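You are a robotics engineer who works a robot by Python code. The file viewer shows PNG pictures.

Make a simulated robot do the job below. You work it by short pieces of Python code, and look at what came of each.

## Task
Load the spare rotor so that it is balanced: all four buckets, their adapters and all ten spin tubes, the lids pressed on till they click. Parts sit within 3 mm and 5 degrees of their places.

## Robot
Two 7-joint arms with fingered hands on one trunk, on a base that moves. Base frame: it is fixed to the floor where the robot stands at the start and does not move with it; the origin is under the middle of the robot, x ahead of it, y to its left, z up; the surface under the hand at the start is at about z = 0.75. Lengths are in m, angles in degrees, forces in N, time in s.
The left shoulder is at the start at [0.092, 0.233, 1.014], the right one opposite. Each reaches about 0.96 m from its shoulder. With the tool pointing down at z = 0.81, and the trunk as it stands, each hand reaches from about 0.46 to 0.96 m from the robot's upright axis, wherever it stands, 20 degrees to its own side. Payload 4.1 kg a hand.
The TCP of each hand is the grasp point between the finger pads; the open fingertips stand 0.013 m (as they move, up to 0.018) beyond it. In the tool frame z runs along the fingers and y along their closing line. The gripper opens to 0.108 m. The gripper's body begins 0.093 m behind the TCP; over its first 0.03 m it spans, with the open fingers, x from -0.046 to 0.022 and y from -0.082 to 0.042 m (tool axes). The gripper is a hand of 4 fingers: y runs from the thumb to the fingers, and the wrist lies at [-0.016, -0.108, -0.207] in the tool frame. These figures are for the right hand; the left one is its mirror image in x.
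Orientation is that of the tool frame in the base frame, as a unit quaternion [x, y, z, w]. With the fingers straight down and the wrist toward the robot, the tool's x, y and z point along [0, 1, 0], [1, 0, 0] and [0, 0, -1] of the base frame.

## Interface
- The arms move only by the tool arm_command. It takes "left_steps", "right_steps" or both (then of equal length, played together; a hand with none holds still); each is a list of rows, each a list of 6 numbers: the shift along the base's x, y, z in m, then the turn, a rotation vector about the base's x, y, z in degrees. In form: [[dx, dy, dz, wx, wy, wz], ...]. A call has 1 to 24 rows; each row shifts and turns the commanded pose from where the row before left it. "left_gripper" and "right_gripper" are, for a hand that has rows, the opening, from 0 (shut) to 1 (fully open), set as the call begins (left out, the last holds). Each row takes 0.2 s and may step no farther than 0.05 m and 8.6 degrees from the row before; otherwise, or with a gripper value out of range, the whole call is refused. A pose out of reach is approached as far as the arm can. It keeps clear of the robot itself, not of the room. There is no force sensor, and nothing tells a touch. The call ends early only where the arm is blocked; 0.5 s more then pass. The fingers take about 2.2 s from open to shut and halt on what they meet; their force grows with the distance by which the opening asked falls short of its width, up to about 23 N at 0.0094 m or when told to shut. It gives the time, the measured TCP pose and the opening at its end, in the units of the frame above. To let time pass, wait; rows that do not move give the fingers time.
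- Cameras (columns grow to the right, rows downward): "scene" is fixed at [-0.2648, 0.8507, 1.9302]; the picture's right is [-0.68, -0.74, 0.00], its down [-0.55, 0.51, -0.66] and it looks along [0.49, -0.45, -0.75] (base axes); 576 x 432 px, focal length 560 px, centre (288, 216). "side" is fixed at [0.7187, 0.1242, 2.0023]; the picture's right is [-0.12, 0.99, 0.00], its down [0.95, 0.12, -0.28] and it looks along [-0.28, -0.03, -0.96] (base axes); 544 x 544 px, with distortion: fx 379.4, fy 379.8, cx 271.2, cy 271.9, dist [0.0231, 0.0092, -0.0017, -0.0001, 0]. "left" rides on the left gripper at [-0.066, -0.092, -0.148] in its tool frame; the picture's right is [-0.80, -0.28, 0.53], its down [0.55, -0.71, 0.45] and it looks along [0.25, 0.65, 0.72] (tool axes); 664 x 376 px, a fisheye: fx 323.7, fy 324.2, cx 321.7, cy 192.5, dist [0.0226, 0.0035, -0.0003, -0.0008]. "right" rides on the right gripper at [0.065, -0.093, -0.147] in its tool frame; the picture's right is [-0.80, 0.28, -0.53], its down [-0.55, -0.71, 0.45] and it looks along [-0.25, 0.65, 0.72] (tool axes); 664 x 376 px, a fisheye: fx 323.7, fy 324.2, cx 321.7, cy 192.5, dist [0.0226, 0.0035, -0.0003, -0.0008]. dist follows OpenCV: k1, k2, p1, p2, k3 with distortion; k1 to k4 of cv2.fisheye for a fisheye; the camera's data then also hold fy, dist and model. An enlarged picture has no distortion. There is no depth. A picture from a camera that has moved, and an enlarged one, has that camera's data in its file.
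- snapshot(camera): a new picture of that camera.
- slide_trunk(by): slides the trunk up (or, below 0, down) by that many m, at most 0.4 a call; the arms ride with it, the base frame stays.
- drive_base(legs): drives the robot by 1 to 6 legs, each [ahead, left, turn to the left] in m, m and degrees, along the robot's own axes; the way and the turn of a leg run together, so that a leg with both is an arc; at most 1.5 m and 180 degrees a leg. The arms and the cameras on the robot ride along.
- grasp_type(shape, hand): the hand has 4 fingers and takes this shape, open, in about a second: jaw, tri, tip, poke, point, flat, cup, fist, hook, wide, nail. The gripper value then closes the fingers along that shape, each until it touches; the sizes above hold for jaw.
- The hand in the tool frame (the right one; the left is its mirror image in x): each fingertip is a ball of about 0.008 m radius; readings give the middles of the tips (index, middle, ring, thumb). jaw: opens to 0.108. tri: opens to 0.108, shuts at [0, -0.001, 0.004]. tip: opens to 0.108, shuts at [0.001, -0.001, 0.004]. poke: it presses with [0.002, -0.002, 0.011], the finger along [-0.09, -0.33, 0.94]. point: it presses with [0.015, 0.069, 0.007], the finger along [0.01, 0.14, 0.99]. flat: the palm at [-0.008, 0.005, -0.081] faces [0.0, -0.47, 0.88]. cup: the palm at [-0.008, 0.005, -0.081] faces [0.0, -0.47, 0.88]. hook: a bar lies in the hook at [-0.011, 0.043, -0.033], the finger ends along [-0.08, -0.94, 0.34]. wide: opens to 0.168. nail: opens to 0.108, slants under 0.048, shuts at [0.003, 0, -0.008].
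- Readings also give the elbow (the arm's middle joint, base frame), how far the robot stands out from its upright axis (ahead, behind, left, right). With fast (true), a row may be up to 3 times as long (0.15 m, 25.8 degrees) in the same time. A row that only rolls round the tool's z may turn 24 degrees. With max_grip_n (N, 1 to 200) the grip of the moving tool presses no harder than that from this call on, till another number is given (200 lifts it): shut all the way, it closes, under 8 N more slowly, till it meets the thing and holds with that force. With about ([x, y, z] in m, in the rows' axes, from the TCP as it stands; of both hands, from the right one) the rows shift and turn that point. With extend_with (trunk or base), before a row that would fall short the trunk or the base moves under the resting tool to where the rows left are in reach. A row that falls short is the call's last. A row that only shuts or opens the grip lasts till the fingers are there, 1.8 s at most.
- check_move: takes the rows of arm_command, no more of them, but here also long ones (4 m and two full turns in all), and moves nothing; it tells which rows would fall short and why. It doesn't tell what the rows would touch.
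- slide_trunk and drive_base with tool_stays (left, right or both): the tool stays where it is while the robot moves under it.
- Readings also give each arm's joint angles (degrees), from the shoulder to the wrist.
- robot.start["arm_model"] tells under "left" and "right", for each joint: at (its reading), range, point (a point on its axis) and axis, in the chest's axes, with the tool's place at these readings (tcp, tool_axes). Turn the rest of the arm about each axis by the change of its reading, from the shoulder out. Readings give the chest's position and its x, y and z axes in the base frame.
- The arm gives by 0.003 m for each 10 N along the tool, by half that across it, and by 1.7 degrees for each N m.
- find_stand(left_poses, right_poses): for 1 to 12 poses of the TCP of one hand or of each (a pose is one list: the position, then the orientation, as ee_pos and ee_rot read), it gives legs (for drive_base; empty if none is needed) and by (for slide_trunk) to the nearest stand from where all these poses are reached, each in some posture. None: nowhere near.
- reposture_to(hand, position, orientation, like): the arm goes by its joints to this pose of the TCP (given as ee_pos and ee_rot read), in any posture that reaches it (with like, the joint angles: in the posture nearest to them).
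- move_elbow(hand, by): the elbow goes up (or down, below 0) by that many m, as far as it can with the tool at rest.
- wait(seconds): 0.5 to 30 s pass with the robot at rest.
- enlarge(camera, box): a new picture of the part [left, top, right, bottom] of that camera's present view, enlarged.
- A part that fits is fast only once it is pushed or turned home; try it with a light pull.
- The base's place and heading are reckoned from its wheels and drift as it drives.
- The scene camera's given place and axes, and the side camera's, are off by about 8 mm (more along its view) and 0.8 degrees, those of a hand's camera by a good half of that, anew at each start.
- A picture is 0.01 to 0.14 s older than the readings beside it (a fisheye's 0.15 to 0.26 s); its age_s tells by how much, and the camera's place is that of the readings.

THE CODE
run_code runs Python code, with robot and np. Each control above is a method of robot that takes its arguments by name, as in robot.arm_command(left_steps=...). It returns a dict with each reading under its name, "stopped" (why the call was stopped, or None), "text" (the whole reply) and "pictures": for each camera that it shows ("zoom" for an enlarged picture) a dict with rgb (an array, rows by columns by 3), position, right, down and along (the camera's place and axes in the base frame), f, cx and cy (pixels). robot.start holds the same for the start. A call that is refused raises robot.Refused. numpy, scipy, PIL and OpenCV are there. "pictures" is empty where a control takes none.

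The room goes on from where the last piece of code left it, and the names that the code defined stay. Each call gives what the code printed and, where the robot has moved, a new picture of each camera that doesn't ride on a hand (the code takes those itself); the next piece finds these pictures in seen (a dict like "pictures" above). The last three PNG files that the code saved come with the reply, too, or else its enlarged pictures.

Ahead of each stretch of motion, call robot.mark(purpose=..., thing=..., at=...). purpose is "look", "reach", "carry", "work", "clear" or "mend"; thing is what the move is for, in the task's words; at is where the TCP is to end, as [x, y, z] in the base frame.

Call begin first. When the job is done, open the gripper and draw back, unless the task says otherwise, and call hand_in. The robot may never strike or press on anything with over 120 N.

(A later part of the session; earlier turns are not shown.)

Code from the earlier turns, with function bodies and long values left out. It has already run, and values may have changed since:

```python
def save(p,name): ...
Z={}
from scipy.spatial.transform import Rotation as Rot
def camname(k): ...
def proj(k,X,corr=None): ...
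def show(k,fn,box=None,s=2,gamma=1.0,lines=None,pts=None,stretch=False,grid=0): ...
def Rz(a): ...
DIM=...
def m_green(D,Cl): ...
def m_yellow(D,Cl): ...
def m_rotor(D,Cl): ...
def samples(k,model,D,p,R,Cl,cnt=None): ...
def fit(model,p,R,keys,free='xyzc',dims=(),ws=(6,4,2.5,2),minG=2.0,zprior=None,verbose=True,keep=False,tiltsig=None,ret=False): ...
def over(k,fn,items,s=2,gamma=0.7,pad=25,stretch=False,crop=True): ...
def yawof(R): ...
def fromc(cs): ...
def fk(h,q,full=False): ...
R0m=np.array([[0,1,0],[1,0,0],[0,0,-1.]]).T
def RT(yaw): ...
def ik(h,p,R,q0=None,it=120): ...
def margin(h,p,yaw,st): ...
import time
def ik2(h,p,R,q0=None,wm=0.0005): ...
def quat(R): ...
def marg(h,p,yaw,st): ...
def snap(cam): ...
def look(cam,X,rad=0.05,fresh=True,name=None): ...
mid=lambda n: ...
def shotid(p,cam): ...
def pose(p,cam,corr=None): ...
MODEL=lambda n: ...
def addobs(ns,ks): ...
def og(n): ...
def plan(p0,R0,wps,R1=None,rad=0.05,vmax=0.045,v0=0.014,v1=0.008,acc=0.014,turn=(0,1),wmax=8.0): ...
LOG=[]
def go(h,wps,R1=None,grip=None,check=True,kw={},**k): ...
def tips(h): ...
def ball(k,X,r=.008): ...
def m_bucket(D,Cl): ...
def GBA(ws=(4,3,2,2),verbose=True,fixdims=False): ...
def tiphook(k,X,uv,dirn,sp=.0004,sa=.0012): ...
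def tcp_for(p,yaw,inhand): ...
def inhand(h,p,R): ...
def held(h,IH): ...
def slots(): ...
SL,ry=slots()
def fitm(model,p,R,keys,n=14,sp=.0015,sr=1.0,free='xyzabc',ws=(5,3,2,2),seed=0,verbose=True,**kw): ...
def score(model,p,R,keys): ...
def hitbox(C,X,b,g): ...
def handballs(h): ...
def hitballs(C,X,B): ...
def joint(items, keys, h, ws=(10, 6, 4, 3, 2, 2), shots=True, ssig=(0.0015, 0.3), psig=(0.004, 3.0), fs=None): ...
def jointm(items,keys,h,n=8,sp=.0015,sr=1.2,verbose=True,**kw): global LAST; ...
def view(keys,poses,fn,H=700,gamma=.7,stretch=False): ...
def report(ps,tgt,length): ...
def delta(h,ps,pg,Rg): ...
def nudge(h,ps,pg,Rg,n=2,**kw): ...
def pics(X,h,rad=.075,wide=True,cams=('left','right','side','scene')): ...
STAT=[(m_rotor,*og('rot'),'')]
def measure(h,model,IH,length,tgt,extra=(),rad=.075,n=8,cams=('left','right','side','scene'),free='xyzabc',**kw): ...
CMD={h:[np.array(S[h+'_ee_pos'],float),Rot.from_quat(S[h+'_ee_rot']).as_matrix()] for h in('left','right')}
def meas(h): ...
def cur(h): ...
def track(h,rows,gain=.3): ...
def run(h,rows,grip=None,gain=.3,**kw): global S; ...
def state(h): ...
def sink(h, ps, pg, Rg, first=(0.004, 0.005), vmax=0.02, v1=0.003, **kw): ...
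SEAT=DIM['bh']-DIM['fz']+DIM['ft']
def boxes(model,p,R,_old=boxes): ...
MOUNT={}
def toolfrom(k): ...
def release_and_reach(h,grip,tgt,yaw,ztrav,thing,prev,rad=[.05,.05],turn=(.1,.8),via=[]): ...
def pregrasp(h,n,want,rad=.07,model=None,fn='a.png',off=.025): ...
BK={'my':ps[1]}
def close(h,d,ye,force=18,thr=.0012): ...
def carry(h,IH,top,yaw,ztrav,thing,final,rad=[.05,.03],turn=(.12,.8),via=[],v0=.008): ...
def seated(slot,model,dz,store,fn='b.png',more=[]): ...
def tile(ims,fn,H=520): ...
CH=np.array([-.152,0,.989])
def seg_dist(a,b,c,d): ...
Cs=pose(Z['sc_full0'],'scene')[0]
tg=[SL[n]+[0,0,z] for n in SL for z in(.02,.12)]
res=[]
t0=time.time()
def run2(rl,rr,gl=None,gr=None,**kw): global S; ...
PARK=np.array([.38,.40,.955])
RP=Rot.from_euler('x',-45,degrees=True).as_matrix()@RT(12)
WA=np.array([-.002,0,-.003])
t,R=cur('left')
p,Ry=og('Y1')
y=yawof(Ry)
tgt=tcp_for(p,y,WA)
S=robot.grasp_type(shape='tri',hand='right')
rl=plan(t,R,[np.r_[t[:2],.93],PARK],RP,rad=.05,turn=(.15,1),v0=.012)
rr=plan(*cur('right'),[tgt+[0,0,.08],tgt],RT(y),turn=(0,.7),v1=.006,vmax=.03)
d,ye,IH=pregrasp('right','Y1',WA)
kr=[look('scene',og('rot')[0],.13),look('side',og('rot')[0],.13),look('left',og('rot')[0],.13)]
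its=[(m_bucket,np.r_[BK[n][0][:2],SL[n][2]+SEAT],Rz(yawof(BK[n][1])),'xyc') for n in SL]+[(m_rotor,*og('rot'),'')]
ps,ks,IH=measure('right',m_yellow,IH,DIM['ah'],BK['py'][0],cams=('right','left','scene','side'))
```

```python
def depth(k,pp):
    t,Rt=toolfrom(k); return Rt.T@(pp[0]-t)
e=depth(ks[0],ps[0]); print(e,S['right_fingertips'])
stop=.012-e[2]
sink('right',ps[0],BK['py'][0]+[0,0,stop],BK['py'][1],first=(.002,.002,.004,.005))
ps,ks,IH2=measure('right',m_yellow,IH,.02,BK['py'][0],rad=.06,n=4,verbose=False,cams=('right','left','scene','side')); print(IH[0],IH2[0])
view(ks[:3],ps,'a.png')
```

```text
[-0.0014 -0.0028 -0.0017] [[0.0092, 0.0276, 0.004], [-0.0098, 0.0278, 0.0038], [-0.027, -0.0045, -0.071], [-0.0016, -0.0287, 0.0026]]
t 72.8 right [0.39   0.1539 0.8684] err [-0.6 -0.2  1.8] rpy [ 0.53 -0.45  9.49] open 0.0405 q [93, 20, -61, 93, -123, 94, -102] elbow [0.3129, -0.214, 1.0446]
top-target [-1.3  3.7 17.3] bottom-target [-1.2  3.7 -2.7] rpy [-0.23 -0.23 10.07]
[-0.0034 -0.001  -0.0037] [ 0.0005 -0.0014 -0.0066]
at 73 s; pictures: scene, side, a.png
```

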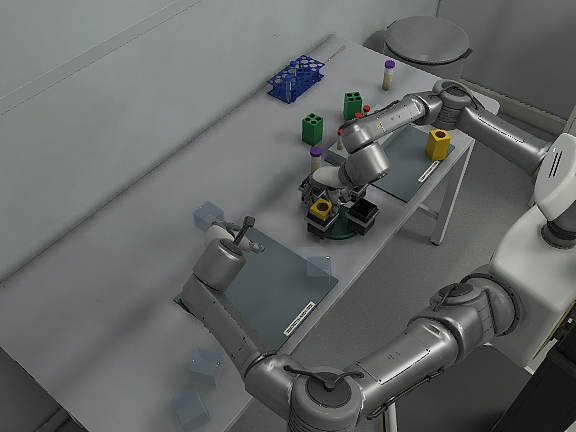

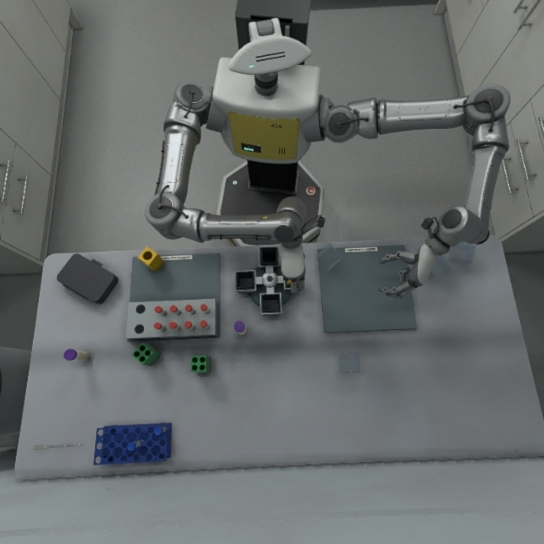

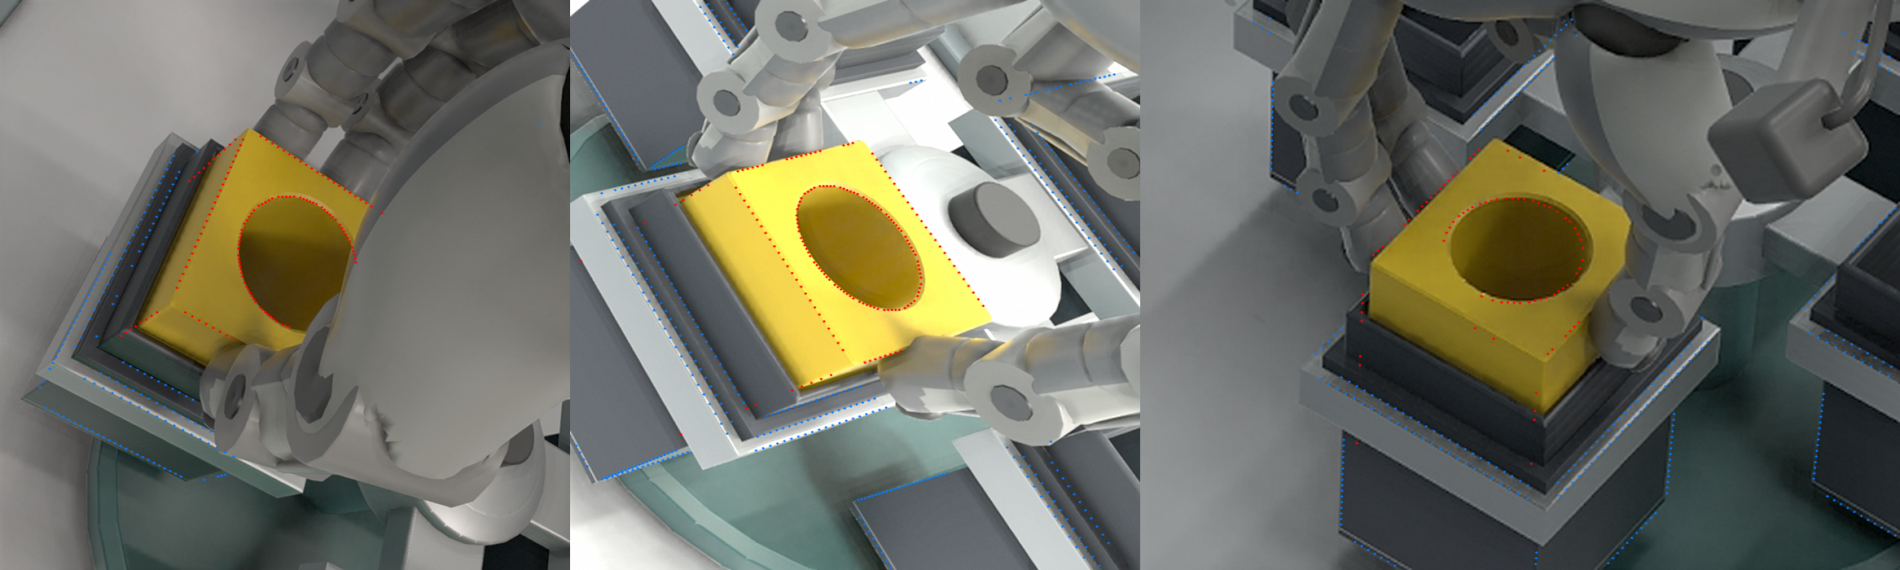

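```python
AD={}
def seated(slot,model,dz,store,fn='b.png',free='xyzc',cams=('scene','side','left'),sp=.0015):
    kr=[look(c,SL[slot]+[0,0,.015],.065) for c in cams]; kr=[k for k in kr if k]
    ps=jointm([(model,BK[slot][0]+[0,0,dz],BK[slot][1],free)]+STAT,kr,None,n=6,verbose=False,sp=sp); report(ps[0],BK[slot][0],.02)
    store[slot]=ps[0]; STAT.append((model,*ps[0],''))
    if fn: view(kr,ps,fn,560)
p,R=og('Y2'); y=yawof(R)
release_and_reach('right',.56,tcp_for(p,y,WA)-[0,0,.001],y,.92,'yellow adapter','yellow adapter',turn=(.15,.85),rad=[.04,.05])
d,ye,IH=pregrasp('right','Y2',WA)
seated('py',m_yellow,.0095,AD)
```

```text
t 77.9 right [ 0.3776 -0.3214  0.8424] err [ 0.7 -0.9  0.2] rpy [  0.1   -0.06 -26.4 ] open 0.0613 q [69, 84, -55, 123, -115, 88, -98] elbow [0.1035, -0.5765, 1.0639]
seen-model [ 1.5  0.4 -0. ] in tool [-0.7 -1.1 -2.5] yaw err 0.5
top-target [ 0.3  0.7 10.6] bottom-target [ 0.3  0.7 -9.4] rpy [0.   0.   9.93]
at 78 s; pictures: scene, side, a.png, b.png
```

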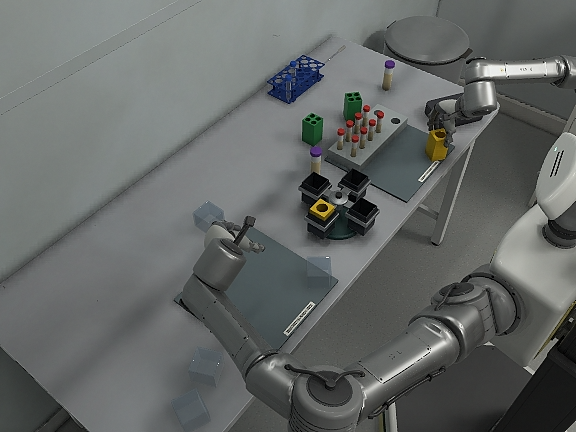

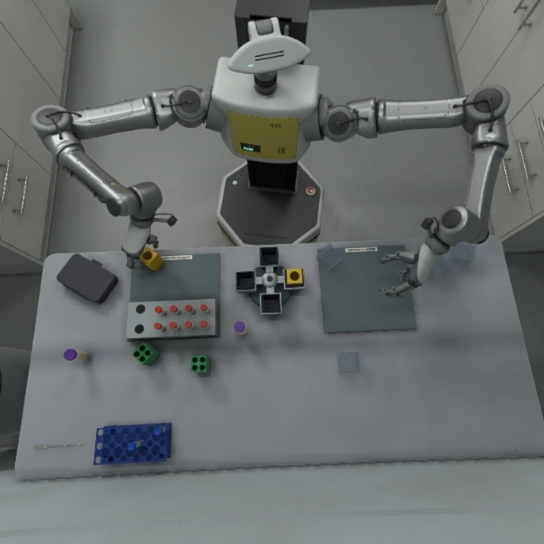

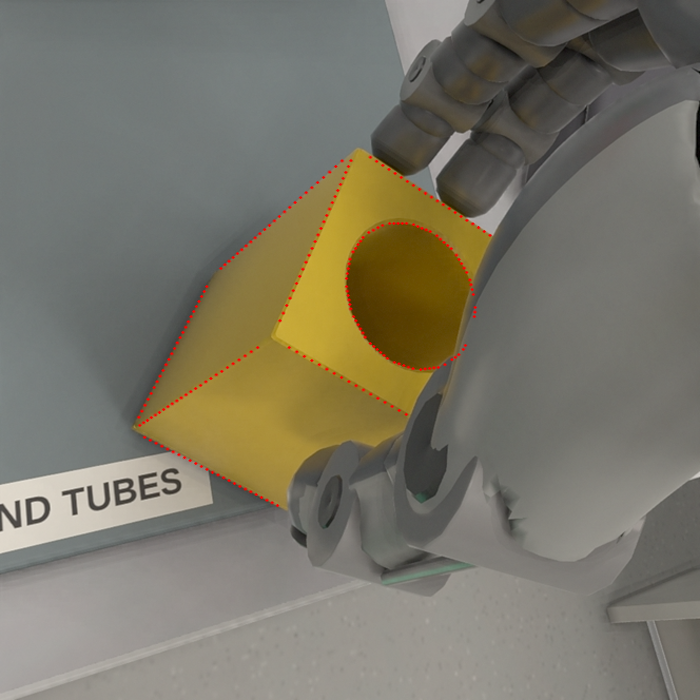

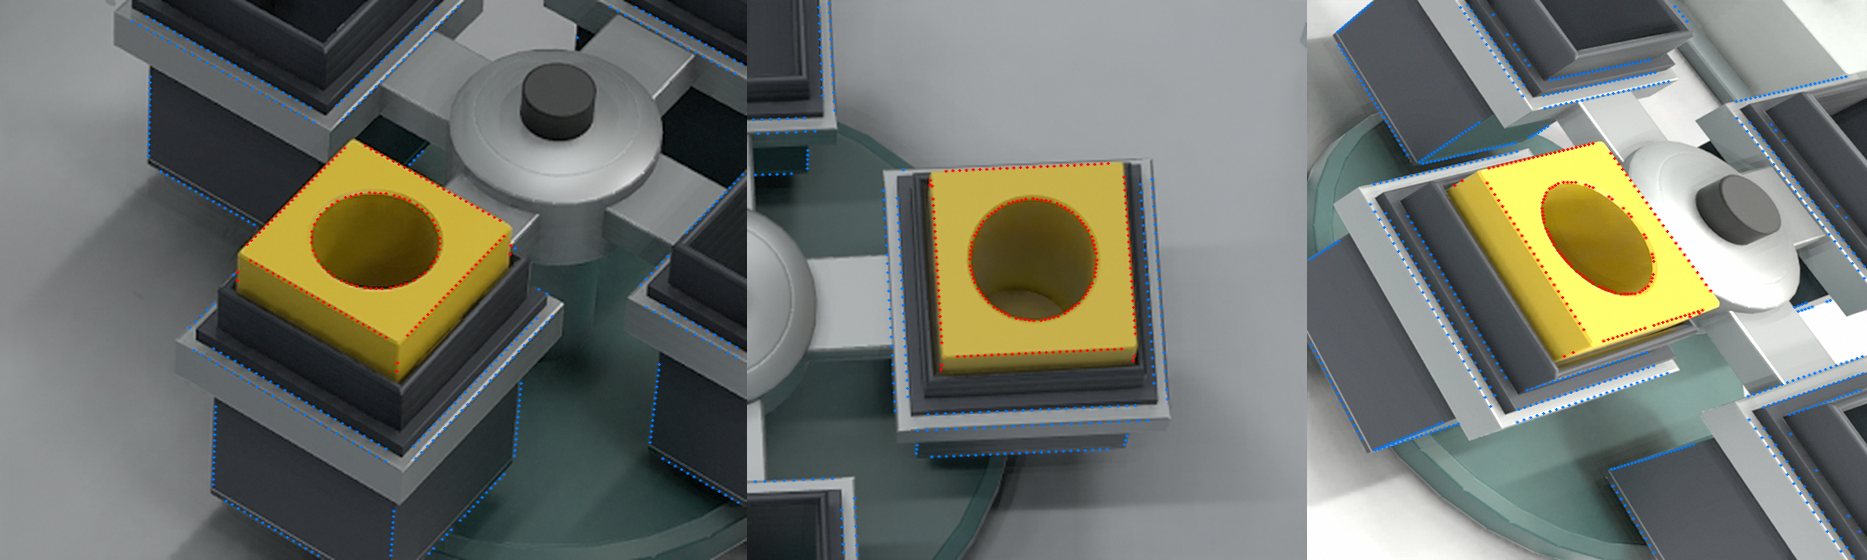

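```python
def measure(h,model,IH,length,tgt,rad=.075,n=8,cams=('right','left','scene','side'),free='xyzabc',verbose=False,sp=.0012,sr=1.0,**kw):
    ph,Rh=held(h,IH); ks=pics(ph-[0,0,length*.55],h,rad,cams=cams)
    # first register the hand pictures on the rotor, with the held part only hiding edges
    def m_none(D,Cl): return [(np.array([9,9,9.]),np.array([9,9,9.01]))]
    m_none.__name__=model.__name__
    hk=[k for k in ks if camname(k) in('left','right')]
    jointm([(m_none,ph,Rh,'')]+STAT,hk,h,n=2,verbose=False)
    kh=[k for k in ks if camname(k)==h][0]; t,Rt=toolfrom(kh)
    ps=jointm([(model,t+Rt@IH[0],Rt@IH[1],free)]+STAT,ks,h,n=n,verbose=verbose,sp=sp,sr=sr,**kw); report(ps[0],tgt,length)
    t,Rt=toolfrom(kh); IH2=(Rt.T@(ps[0][0]-t),Rt.T@ps[0][1])
    print('  in hand',(IH2[0]*1000).round(1),'true-cmd',((t-cur(h)[0])*1000).round(1))
    measure.off=t-cur(h)[0]
    return ps,ks,IH2
close('right',[0,0,0],0,force=14)
IH=(np.array([-.001,-.002,-.0025]),R0m.T)
carry('right',IH,BK['my'][0]+[-.001,.001,DIM['ah']+.006],ry,.975,'yellow adapter',BK['my'][0]+[0,0,.013],rad=[.06,.02])
ps,ks,IH=measure('right',m_yellow,IH,DIM['ah'],BK['my'][0],verbose=True)
view(ks[:2],ps,'a.png'); view(ks[2:4],ps,'b.png',600)
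```

```text
t 79.6 right [ 0.3777 -0.3213  0.8424] err [ 0.6 -0.5  0.1] rpy [  0.1   -0.06 -26.4 ] open 0.0398 q [69, 84, -55, 123, -115, 88, -98] elbow [0.1035, -0.5765, 1.0639]
t 82.7 right [0.417  0.0021 0.9428] err [-1.   0.5 -0.6] rpy [ 0.07 -0.09  9.82] open 0.0394 q [93, 43, -56, 103, -111, 92, -114] elbow [0.2877, -0.3624, 1.0889]
  score 0.632 [ 0.4153 -0.0004  0.9481] [-0.14  0.56  9.99]
  score 0.628 [ 0.4154 -0.0004  0.9481] [-0.12  0.62 10.03]
  score 0.627 [ 0.4155 -0.0003  0.9481] [-0.13  0.67 10.01]
   [('r_107', 0, 0.77, 225), ('r_107', 1, 0.77, 121), ('r_107', 2, 0.88, 93), ('r_107', 5, 0.77, 128), ('l_108', 0, 0.24, 261), ('l_108', 1, 0.39, 65), ('l_108', 3, 0.58, 25), ('l_108', 5, 0.48, 89), ('sc_109', 0, 0.62, 216), ('sc_109', 1, 0.87, 75), ('sc_109', 2, 0.67, 40), ('sc_109', 5, 0.86, 65), ('si_110', 0, 0.72, 94), ('si_110', 1, 0.48, 117), ('si_110', 2, 0.79, 7), ('si_110', 3, 0.78, 47), ('si_110', 5, 0.81, 89), ('r_111', 0, 0.77, 170), ('r_111', 1, 0.74, 277), ('r_111', 2, 0.79, 95), ('r_111', 3, 0.94, 50), ('r_111', 4, 0.75, 142), ('r_111', 5, 0.78, 118), ('r_111', 6, 0.86, 161), ('l_112', 0, 0.34, 136), ('l_112', 1, 0.51, 256), ('l_112', 2, 0.56, 181), ('l_112', 3, 0.45, 150), ('l_112', 4, 0.55, 154), ('l_112', 5, 0.64, 88), ('l_112', 6, 0.41, 137)]
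   shots {'right': ([1.2, 0.1, 1.5], [-0.36, 0.31, -0.07]), 'left': ([-3.6, -5.3, -1.4], [0.27, -0.61, 0.3])} sd [0.0001 0.0001 0.0001 0.001  0.0014 0.0019]
top-target [-1.8  0.4 91.6] bottom-target [-2.6  0.1  8.1] rpy [-0.14  0.56  9.99]
  in hand [-0.7 -3.8 -1.5] true-cmd [ 1.3 -0.7  3.3]
at 83 s; pictures: scene, side, a.png, b.png
```

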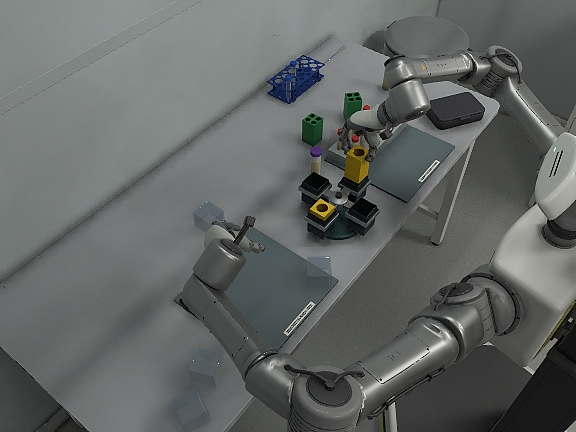

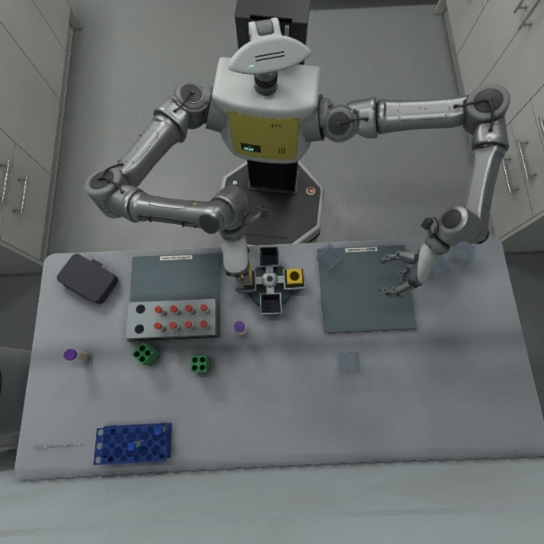

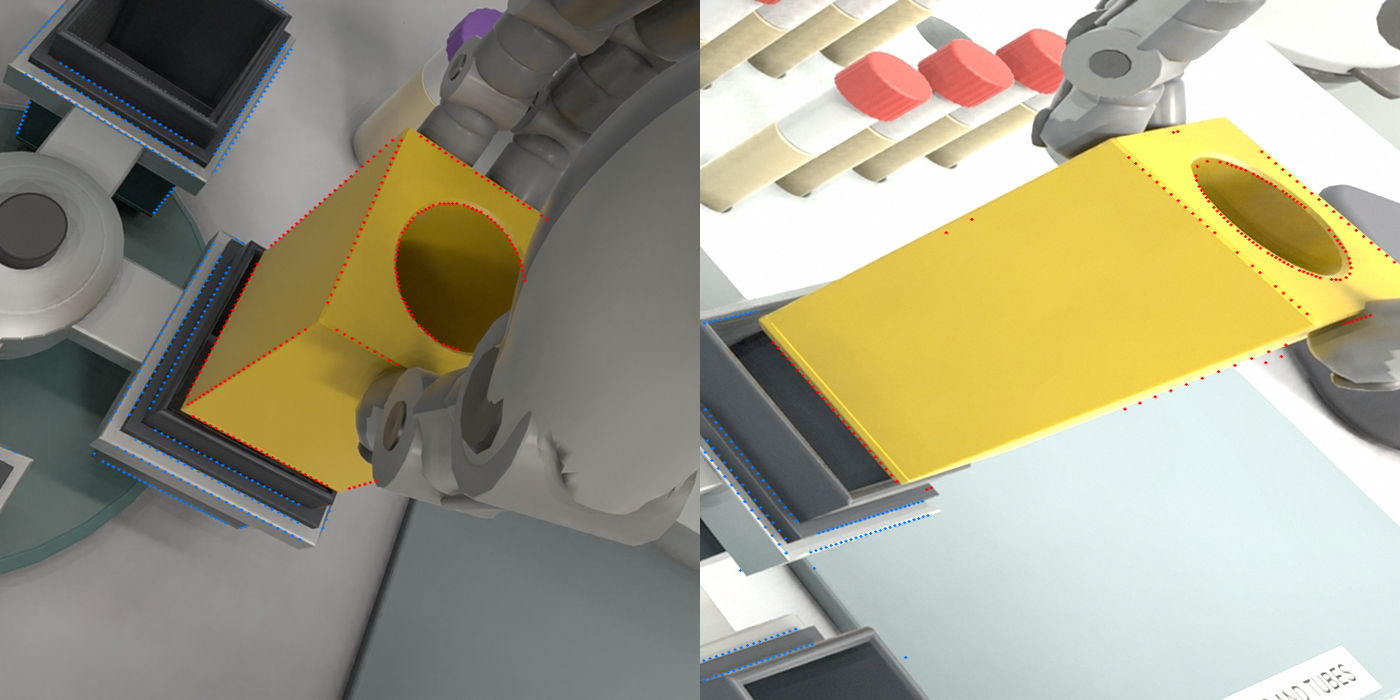

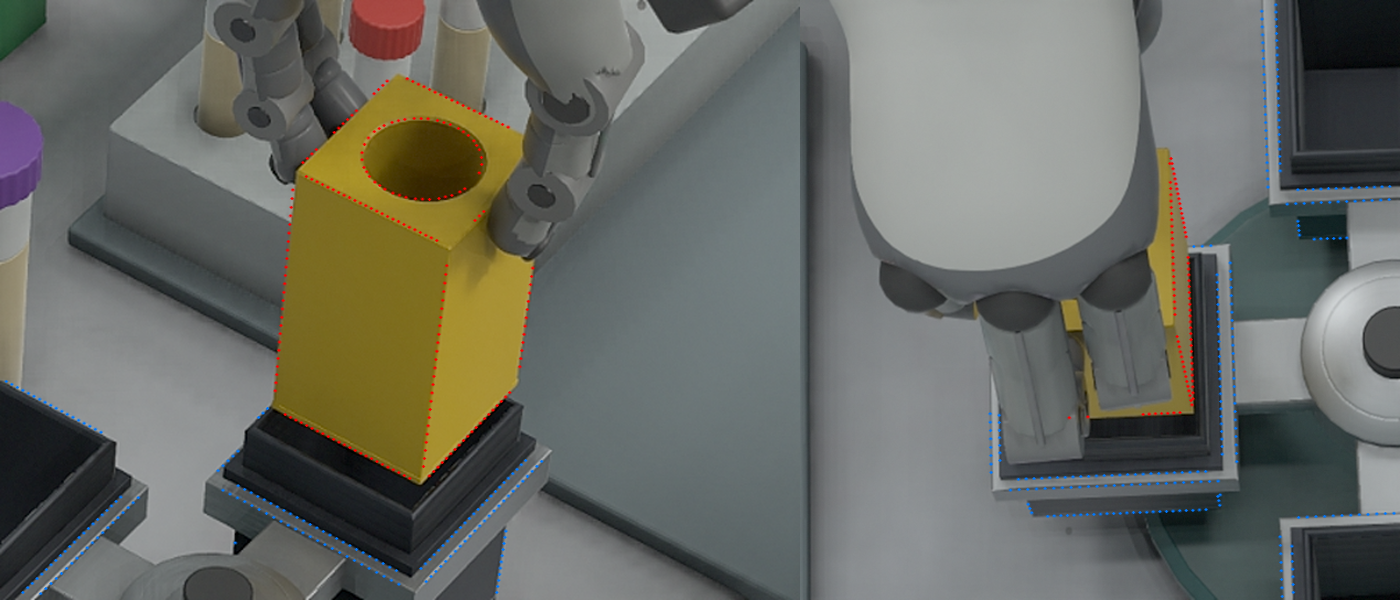

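```python
IDLE={}
def setidle(k):
    h=camname(k); t,Rt=toolfrom(k); IDLE[h]=(t+Rt@MOUNT[h][0],Rt@MOUNT[h][1])
_look=look
def look(cam,X,rad=0.05,fresh=True,name=None):
    k=_look(cam,X,rad,fresh,name)
    if k and cam in IDLE:
        Z[k]['position'],Z[k]['R0']=IDLE[cam]; Z[k]['sid']=(cam,'idle',S['time_s'])
    return k
setidle('l_96')
IH=(np.array([-.0007,-.003,-.0015]),IH[1])
ps,ks,IH=measure('right',m_yellow,IH,DIM['ah'],BK['my'][0],verbose=True)
view(ks[:2],ps,'a.png')
```

```text
score 0.716 [ 0.4144 -0.0005  0.9491] [-0.09  0.25  9.89]
  score 0.716 [ 0.4144 -0.0005  0.9491] [-0.09  0.26  9.9 ]
  score 0.716 [ 0.4144 -0.0005  0.9491] [-0.09  0.25  9.9 ]
   [('r_113', 0, 0.82, 226), ('r_113', 1, 0.8, 122), ('r_113', 2, 0.89, 91), ('r_113', 5, 0.8, 128), ('l_114', 0, 0.61, 266), ('l_114', 1, 0.78, 58), ('l_114', 3, 0.62, 44), ('l_114', 5, 0.66, 79), ('sc_115', 0, 0.44, 222), ('sc_115', 1, 0.87, 75), ('sc_115', 2, 0.66, 38), ('sc_115', 5, 0.84, 66), ('si_116', 0, 0.67, 94), ('si_116', 1, 0.49, 117), ('si_116', 2, 0.78, 6), ('si_116', 3, 0.78, 48), ('si_116', 5, 0.82, 89), ('r_117', 0, 0.82, 170), ('r_117', 1, 0.73, 277), ('r_117', 2, 0.79, 95), ('r_117', 3, 0.95, 50), ('r_117', 4, 0.75, 143), ('r_117', 5, 0.76, 117), ('r_117', 6, 0.86, 161), ('l_118', 0, 0.76, 147), ('l_118', 1, 0.69, 253), ('l_118', 2, 0.67, 179), ('l_118', 3, 0.6, 164), ('l_118', 4, 0.71, 153), ('l_118', 5, 0.74, 88), ('l_118', 6, 0.63, 137)]
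   shots {'left': ([0.0, -2.2, 2.9], [0.38, 0.17, 0.08]), 'right': ([1.0, -0.5, 1.3], [-0.23, 0.26, -0.07])} sd [0.0001 0.0001 0.0001 0.001  0.0012 0.0015]
top-target [-2.8  0.3 92.6] bottom-target [-3.1  0.1  9.1] rpy [-0.09  0.25  9.89]
  in hand [-0.4 -4.6 -2.7] true-cmd [ 1.2 -1.   3.1]
at 83 s; pictures: a.png
```

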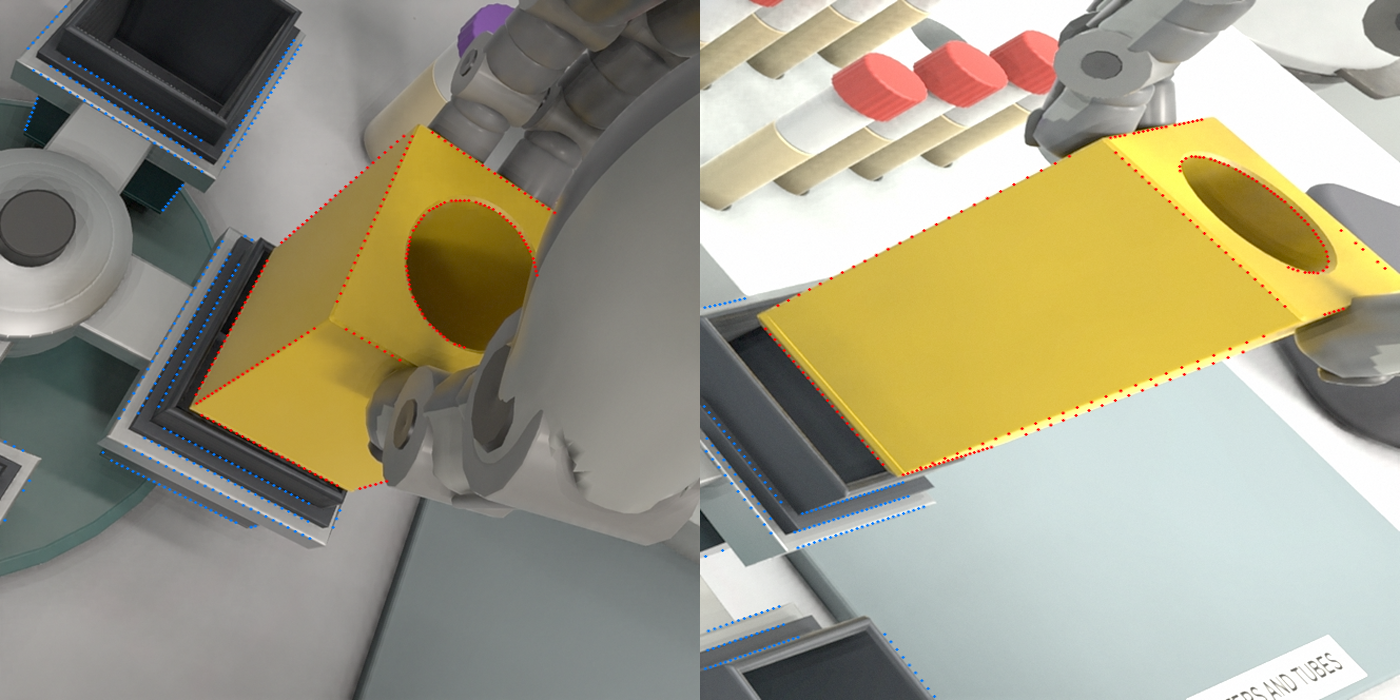

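```python
sink('right',ps[0],BK['my'][0]+[-.0002,0,.0138],BK['my'][1],first=(.002,.003,.004,.005))
ks=pics(BK['my'][0],'right',.06,wide=False,cams=('right','left','scene'))
tile([show(k,None,s=1,gamma=.7) for k in ks],'a.png')
```

```text
t 85.0 right [0.4203 0.0016 0.8641] err [ 0.   0.2 -0.4] rpy [0.   0.   9.41] open 0.0387 q [87, 42, -61, 106, -118, 88, -110] elbow [0.2922, -0.3634, 1.0492]
at 85 s; pictures: scene, side, a.png
```

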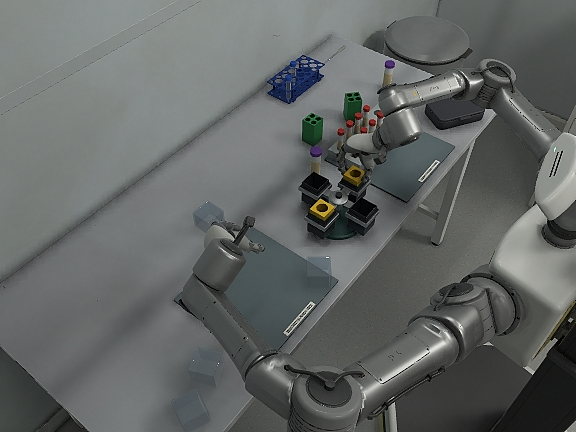

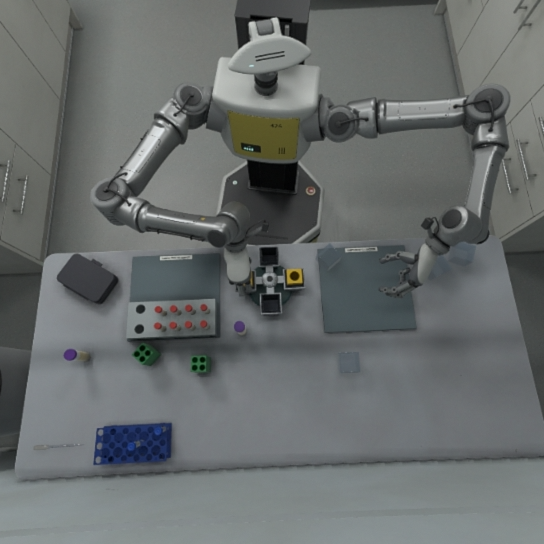

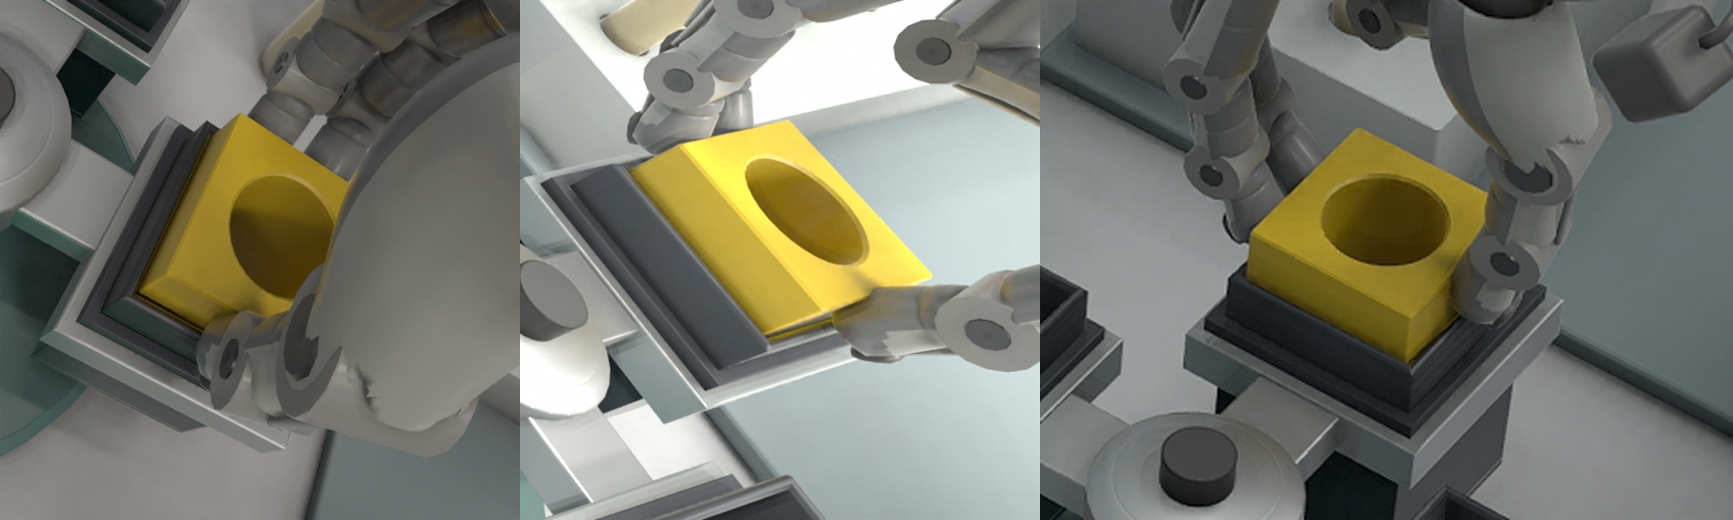

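```python
p,R=og('G1'); y=yawof(R)
release_and_reach('right',.56,tcp_for(p,y,WA)-[0,0,.001],y,.925,'green adapter','yellow adapter',turn=(.15,.85),rad=[.04,.035])
d,ye,IH=pregrasp('right','G1',WA)
seated('my',m_yellow,.0105,AD)
```

```text
t 89.2 right [ 0.6866 -0.099   0.8355] err [0.3 0.4 1.4] rpy [0.09 0.07 8.76] open 0.0601 q [83, 34, -57, 48, -114, 65, -158] elbow [0.3066, -0.3209, 1.0086]
seen-model [-0.1  1.7 -4.4] in tool [-1.2 -0.7  0.8] yaw err -0.2
top-target [ 0.2  0.3 10.5] bottom-target [ 0.2  0.3 -9.5] rpy [0.   0.   9.69]
at 89 s; pictures: scene, side, a.png, b.png
```

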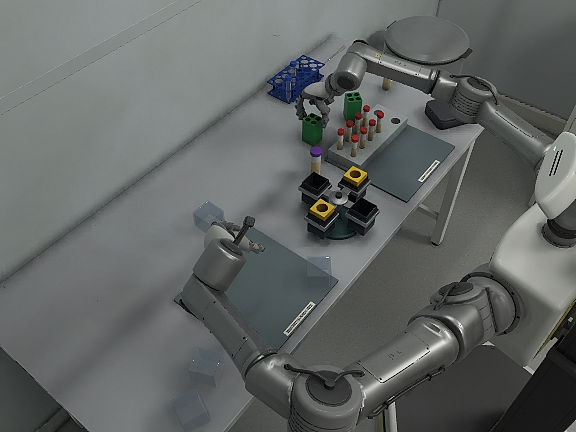

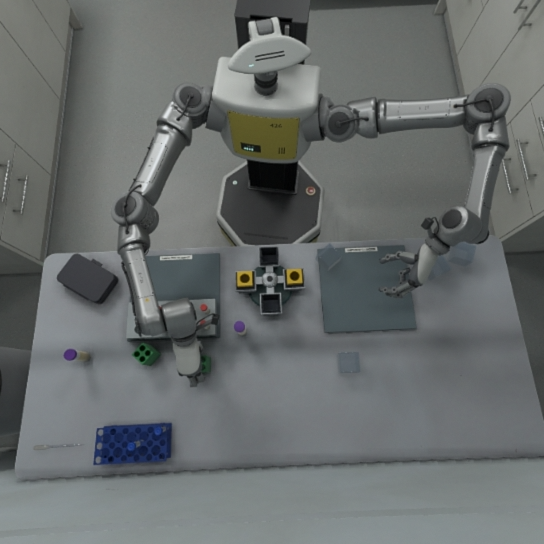

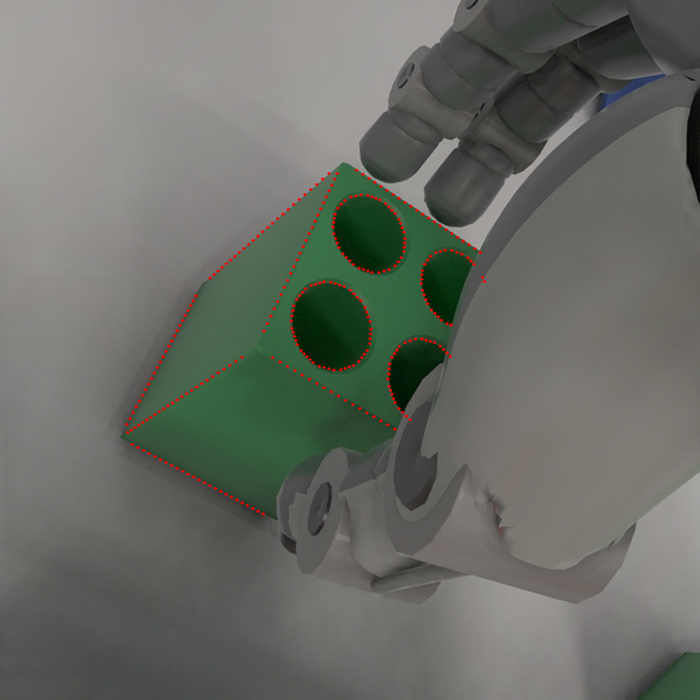

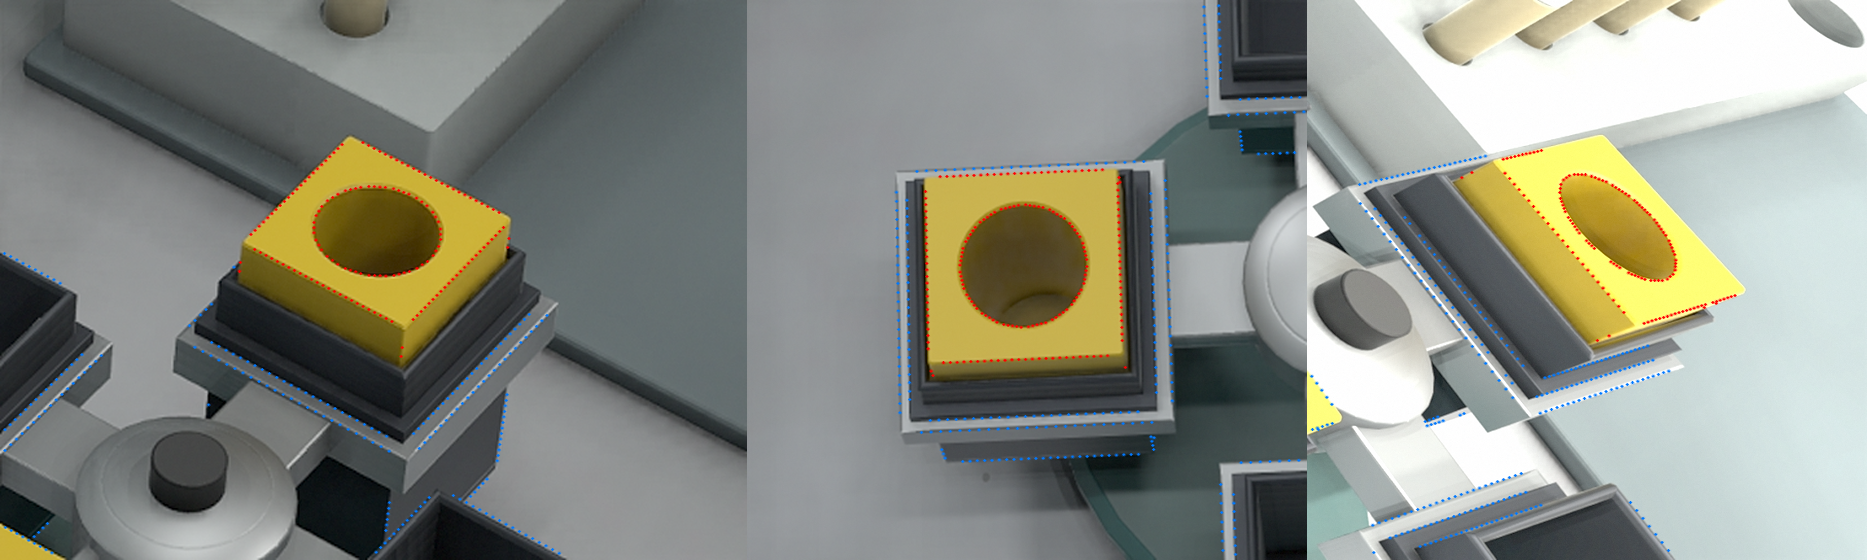

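```python
close('right',d*[.5,.5,.8],0,force=14)
IH=(np.array([-.0015,-.003,-.002]),R0m.T)
carry('right',IH,BK['px'][0]+[-.0005,.001,DIM['ah']+.004],ry,.975,'green adapter',BK['px'][0]+[0,0,.013],rad=[.045,.02])
ps,ks,IH=measure('right',m_green,IH,DIM['ah'],BK['px'][0],verbose=True)
view(ks[:2],ps,'a.png'); view(ks[2:4],ps,'b.png',600)
```

```text
t 90.8 right [ 0.6855 -0.0992  0.8316] err [-0.4 -0.2  0.1] rpy [0.17 0.15 8.76] open 0.0398 q [83, 34, -57, 48, -114, 64, -158] elbow [0.306, -0.3228, 1.0107]
t 93.7 right [0.4809 0.0919 0.9405] err [-1.2  0.9 -1.4] rpy [-0.18 -0.15  9.66] open 0.0393 q [97, 30, -61, 82, -115, 87, -119] elbow [0.3071, -0.2655, 1.0919]
  score 0.700 [0.4788 0.0889 0.9459] [-0.31 -0.52  9.08]
  score 0.700 [0.4788 0.0889 0.9459] [-0.31 -0.52  9.07]
  score 0.700 [0.4788 0.0888 0.9459] [-0.3  -0.52  9.07]
   [('r_126', 0, 0.77, 304), ('r_126', 1, 0.79, 87), ('r_126', 2, 0.8, 113), ('r_126', 5, 0.68, 20), ('r_126', 7, 0.79, 10), ('l_127', 0, 0.6, 344), ('l_127', 1, 0.7, 103), ('l_127', 2, 0.62, 151), ('l_127', 5, 0.45, 23), ('l_127', 6, 0.8, 39), ('l_127', 7, 0.58, 104), ('sc_128', 0, 0.77, 269), ('sc_128', 1, 0.7, 79), ('sc_128', 2, 0.84, 63), ('sc_128', 5, 0.83, 24), ('sc_128', 7, 0.73, 61), ('si_129', 1, 0.59, 97), ('si_129', 2, 0.52, 68), ('si_129', 4, 0.67, 57), ('si_129', 5, 0.7, 25), ('si_129', 6, 0.84, 62), ('si_129', 7, 0.81, 43), ('r_130', 0, 0.74, 236), ('r_130', 1, 0.76, 246), ('r_130', 2, 0.78, 106), ('r_130', 3, 0.75, 49), ('r_130', 4, 0.83, 45), ('r_130', 5, 0.69, 95), ('r_130', 6, 0.63, 170), ('r_130', 7, 0.73, 150), ('l_131', 0, 0.77, 165), ('l_131', 1, 0.67, 252), ('l_131', 2, 0.66, 144), ('l_131', 3, 0.58, 164), ('l_131', 4, 0.78, 153), ('l_131', 5, 0.69, 88), ('l_131', 6, 0.57, 137), ('l_131', 7, 0.67, 119)]
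   shots {'right': ([1.8, -1.6, 0.4], [-0.14, 0.11, -0.07]), 'left': ([-0.3, -0.9, 2.7], [0.35, 0.04, 0.04])} sd [0.0001 0.0001 0.0001 0.0014 0.0013 0.0019]
top-target [-1.1  0.9 89.4] bottom-target [-0.3  0.5  6. ] rpy [-0.31 -0.52  9.08]
  in hand [-0.9 -4.9 -4.7] true-cmd [ 1.8 -0.7 -0.2]
at 94 s; pictures: scene, side, a.png, b.png
```

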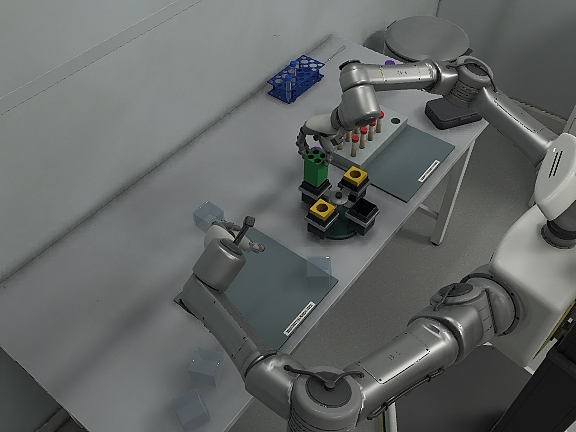

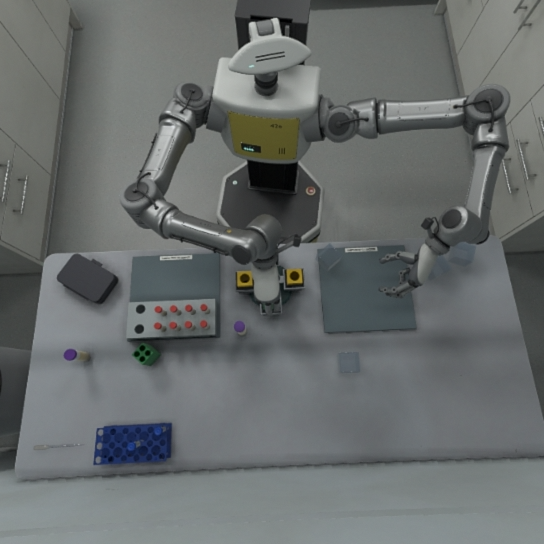

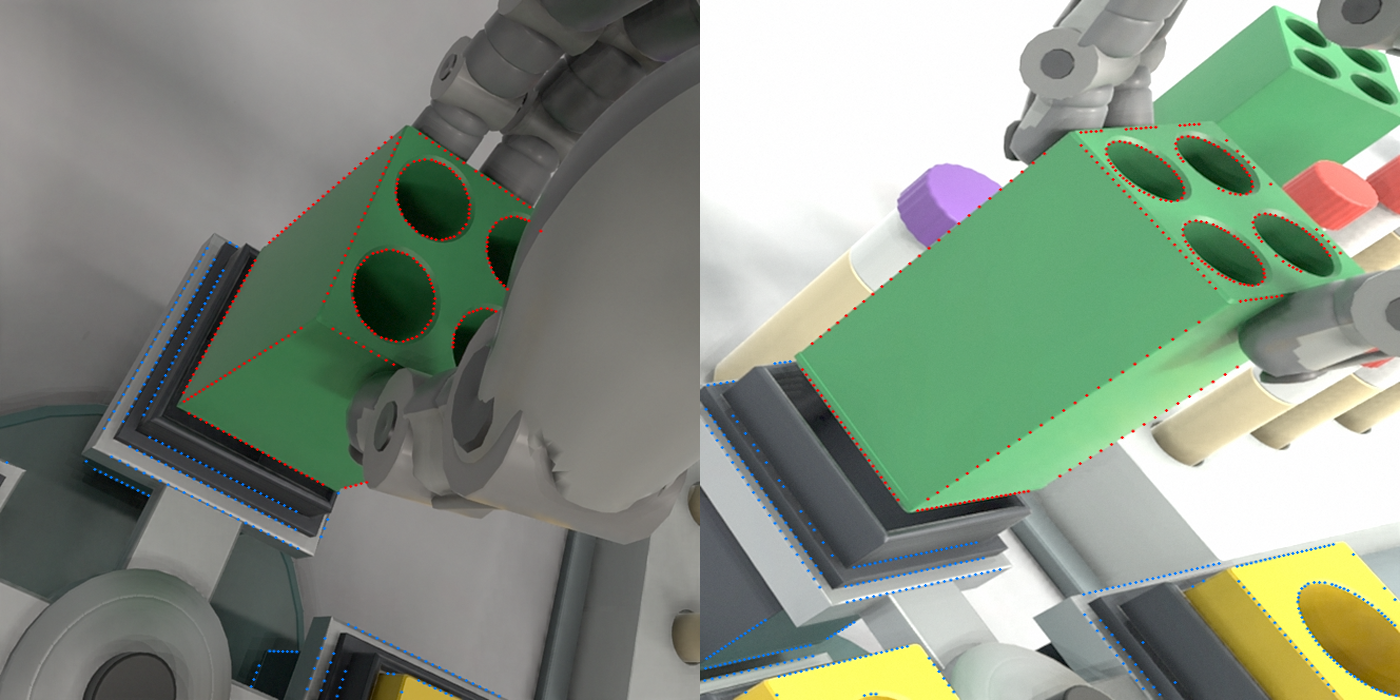

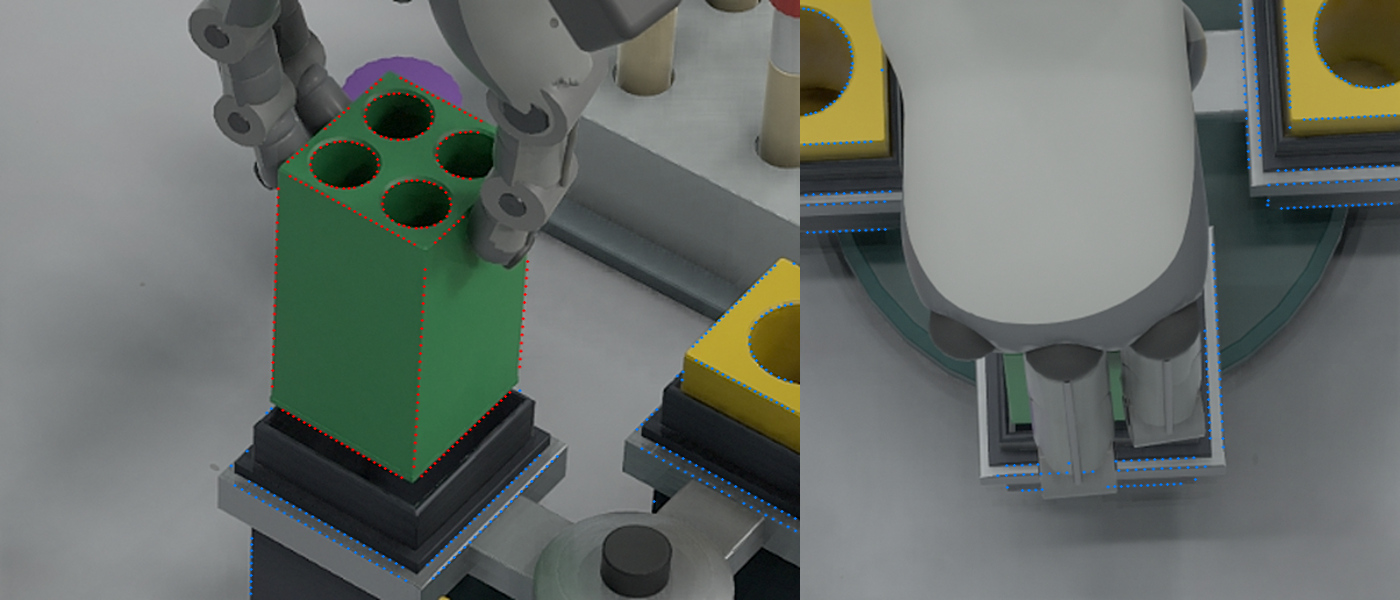

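```python
sink('right',ps[0],BK['px'][0]+[0,0,.015],BK['px'][1],first=(.002,.004,.005))
ks=pics(BK['px'][0],'right',.06,wide=False,cams=('right','left','scene'))
tile([show(k,None,s=1,gamma=.7) for k in ks],'a.png')
```

```text
t 95.8 right [0.4829 0.0902 0.8672] err [ 0.1 -0.2  0.1] rpy [0.26 0.22 9.98] open 0.0397 q [91, 29, -63, 85, -119, 84, -116] elbow [0.3119, -0.2731, 1.0495]
at 96 s; pictures: scene, side, a.png
```

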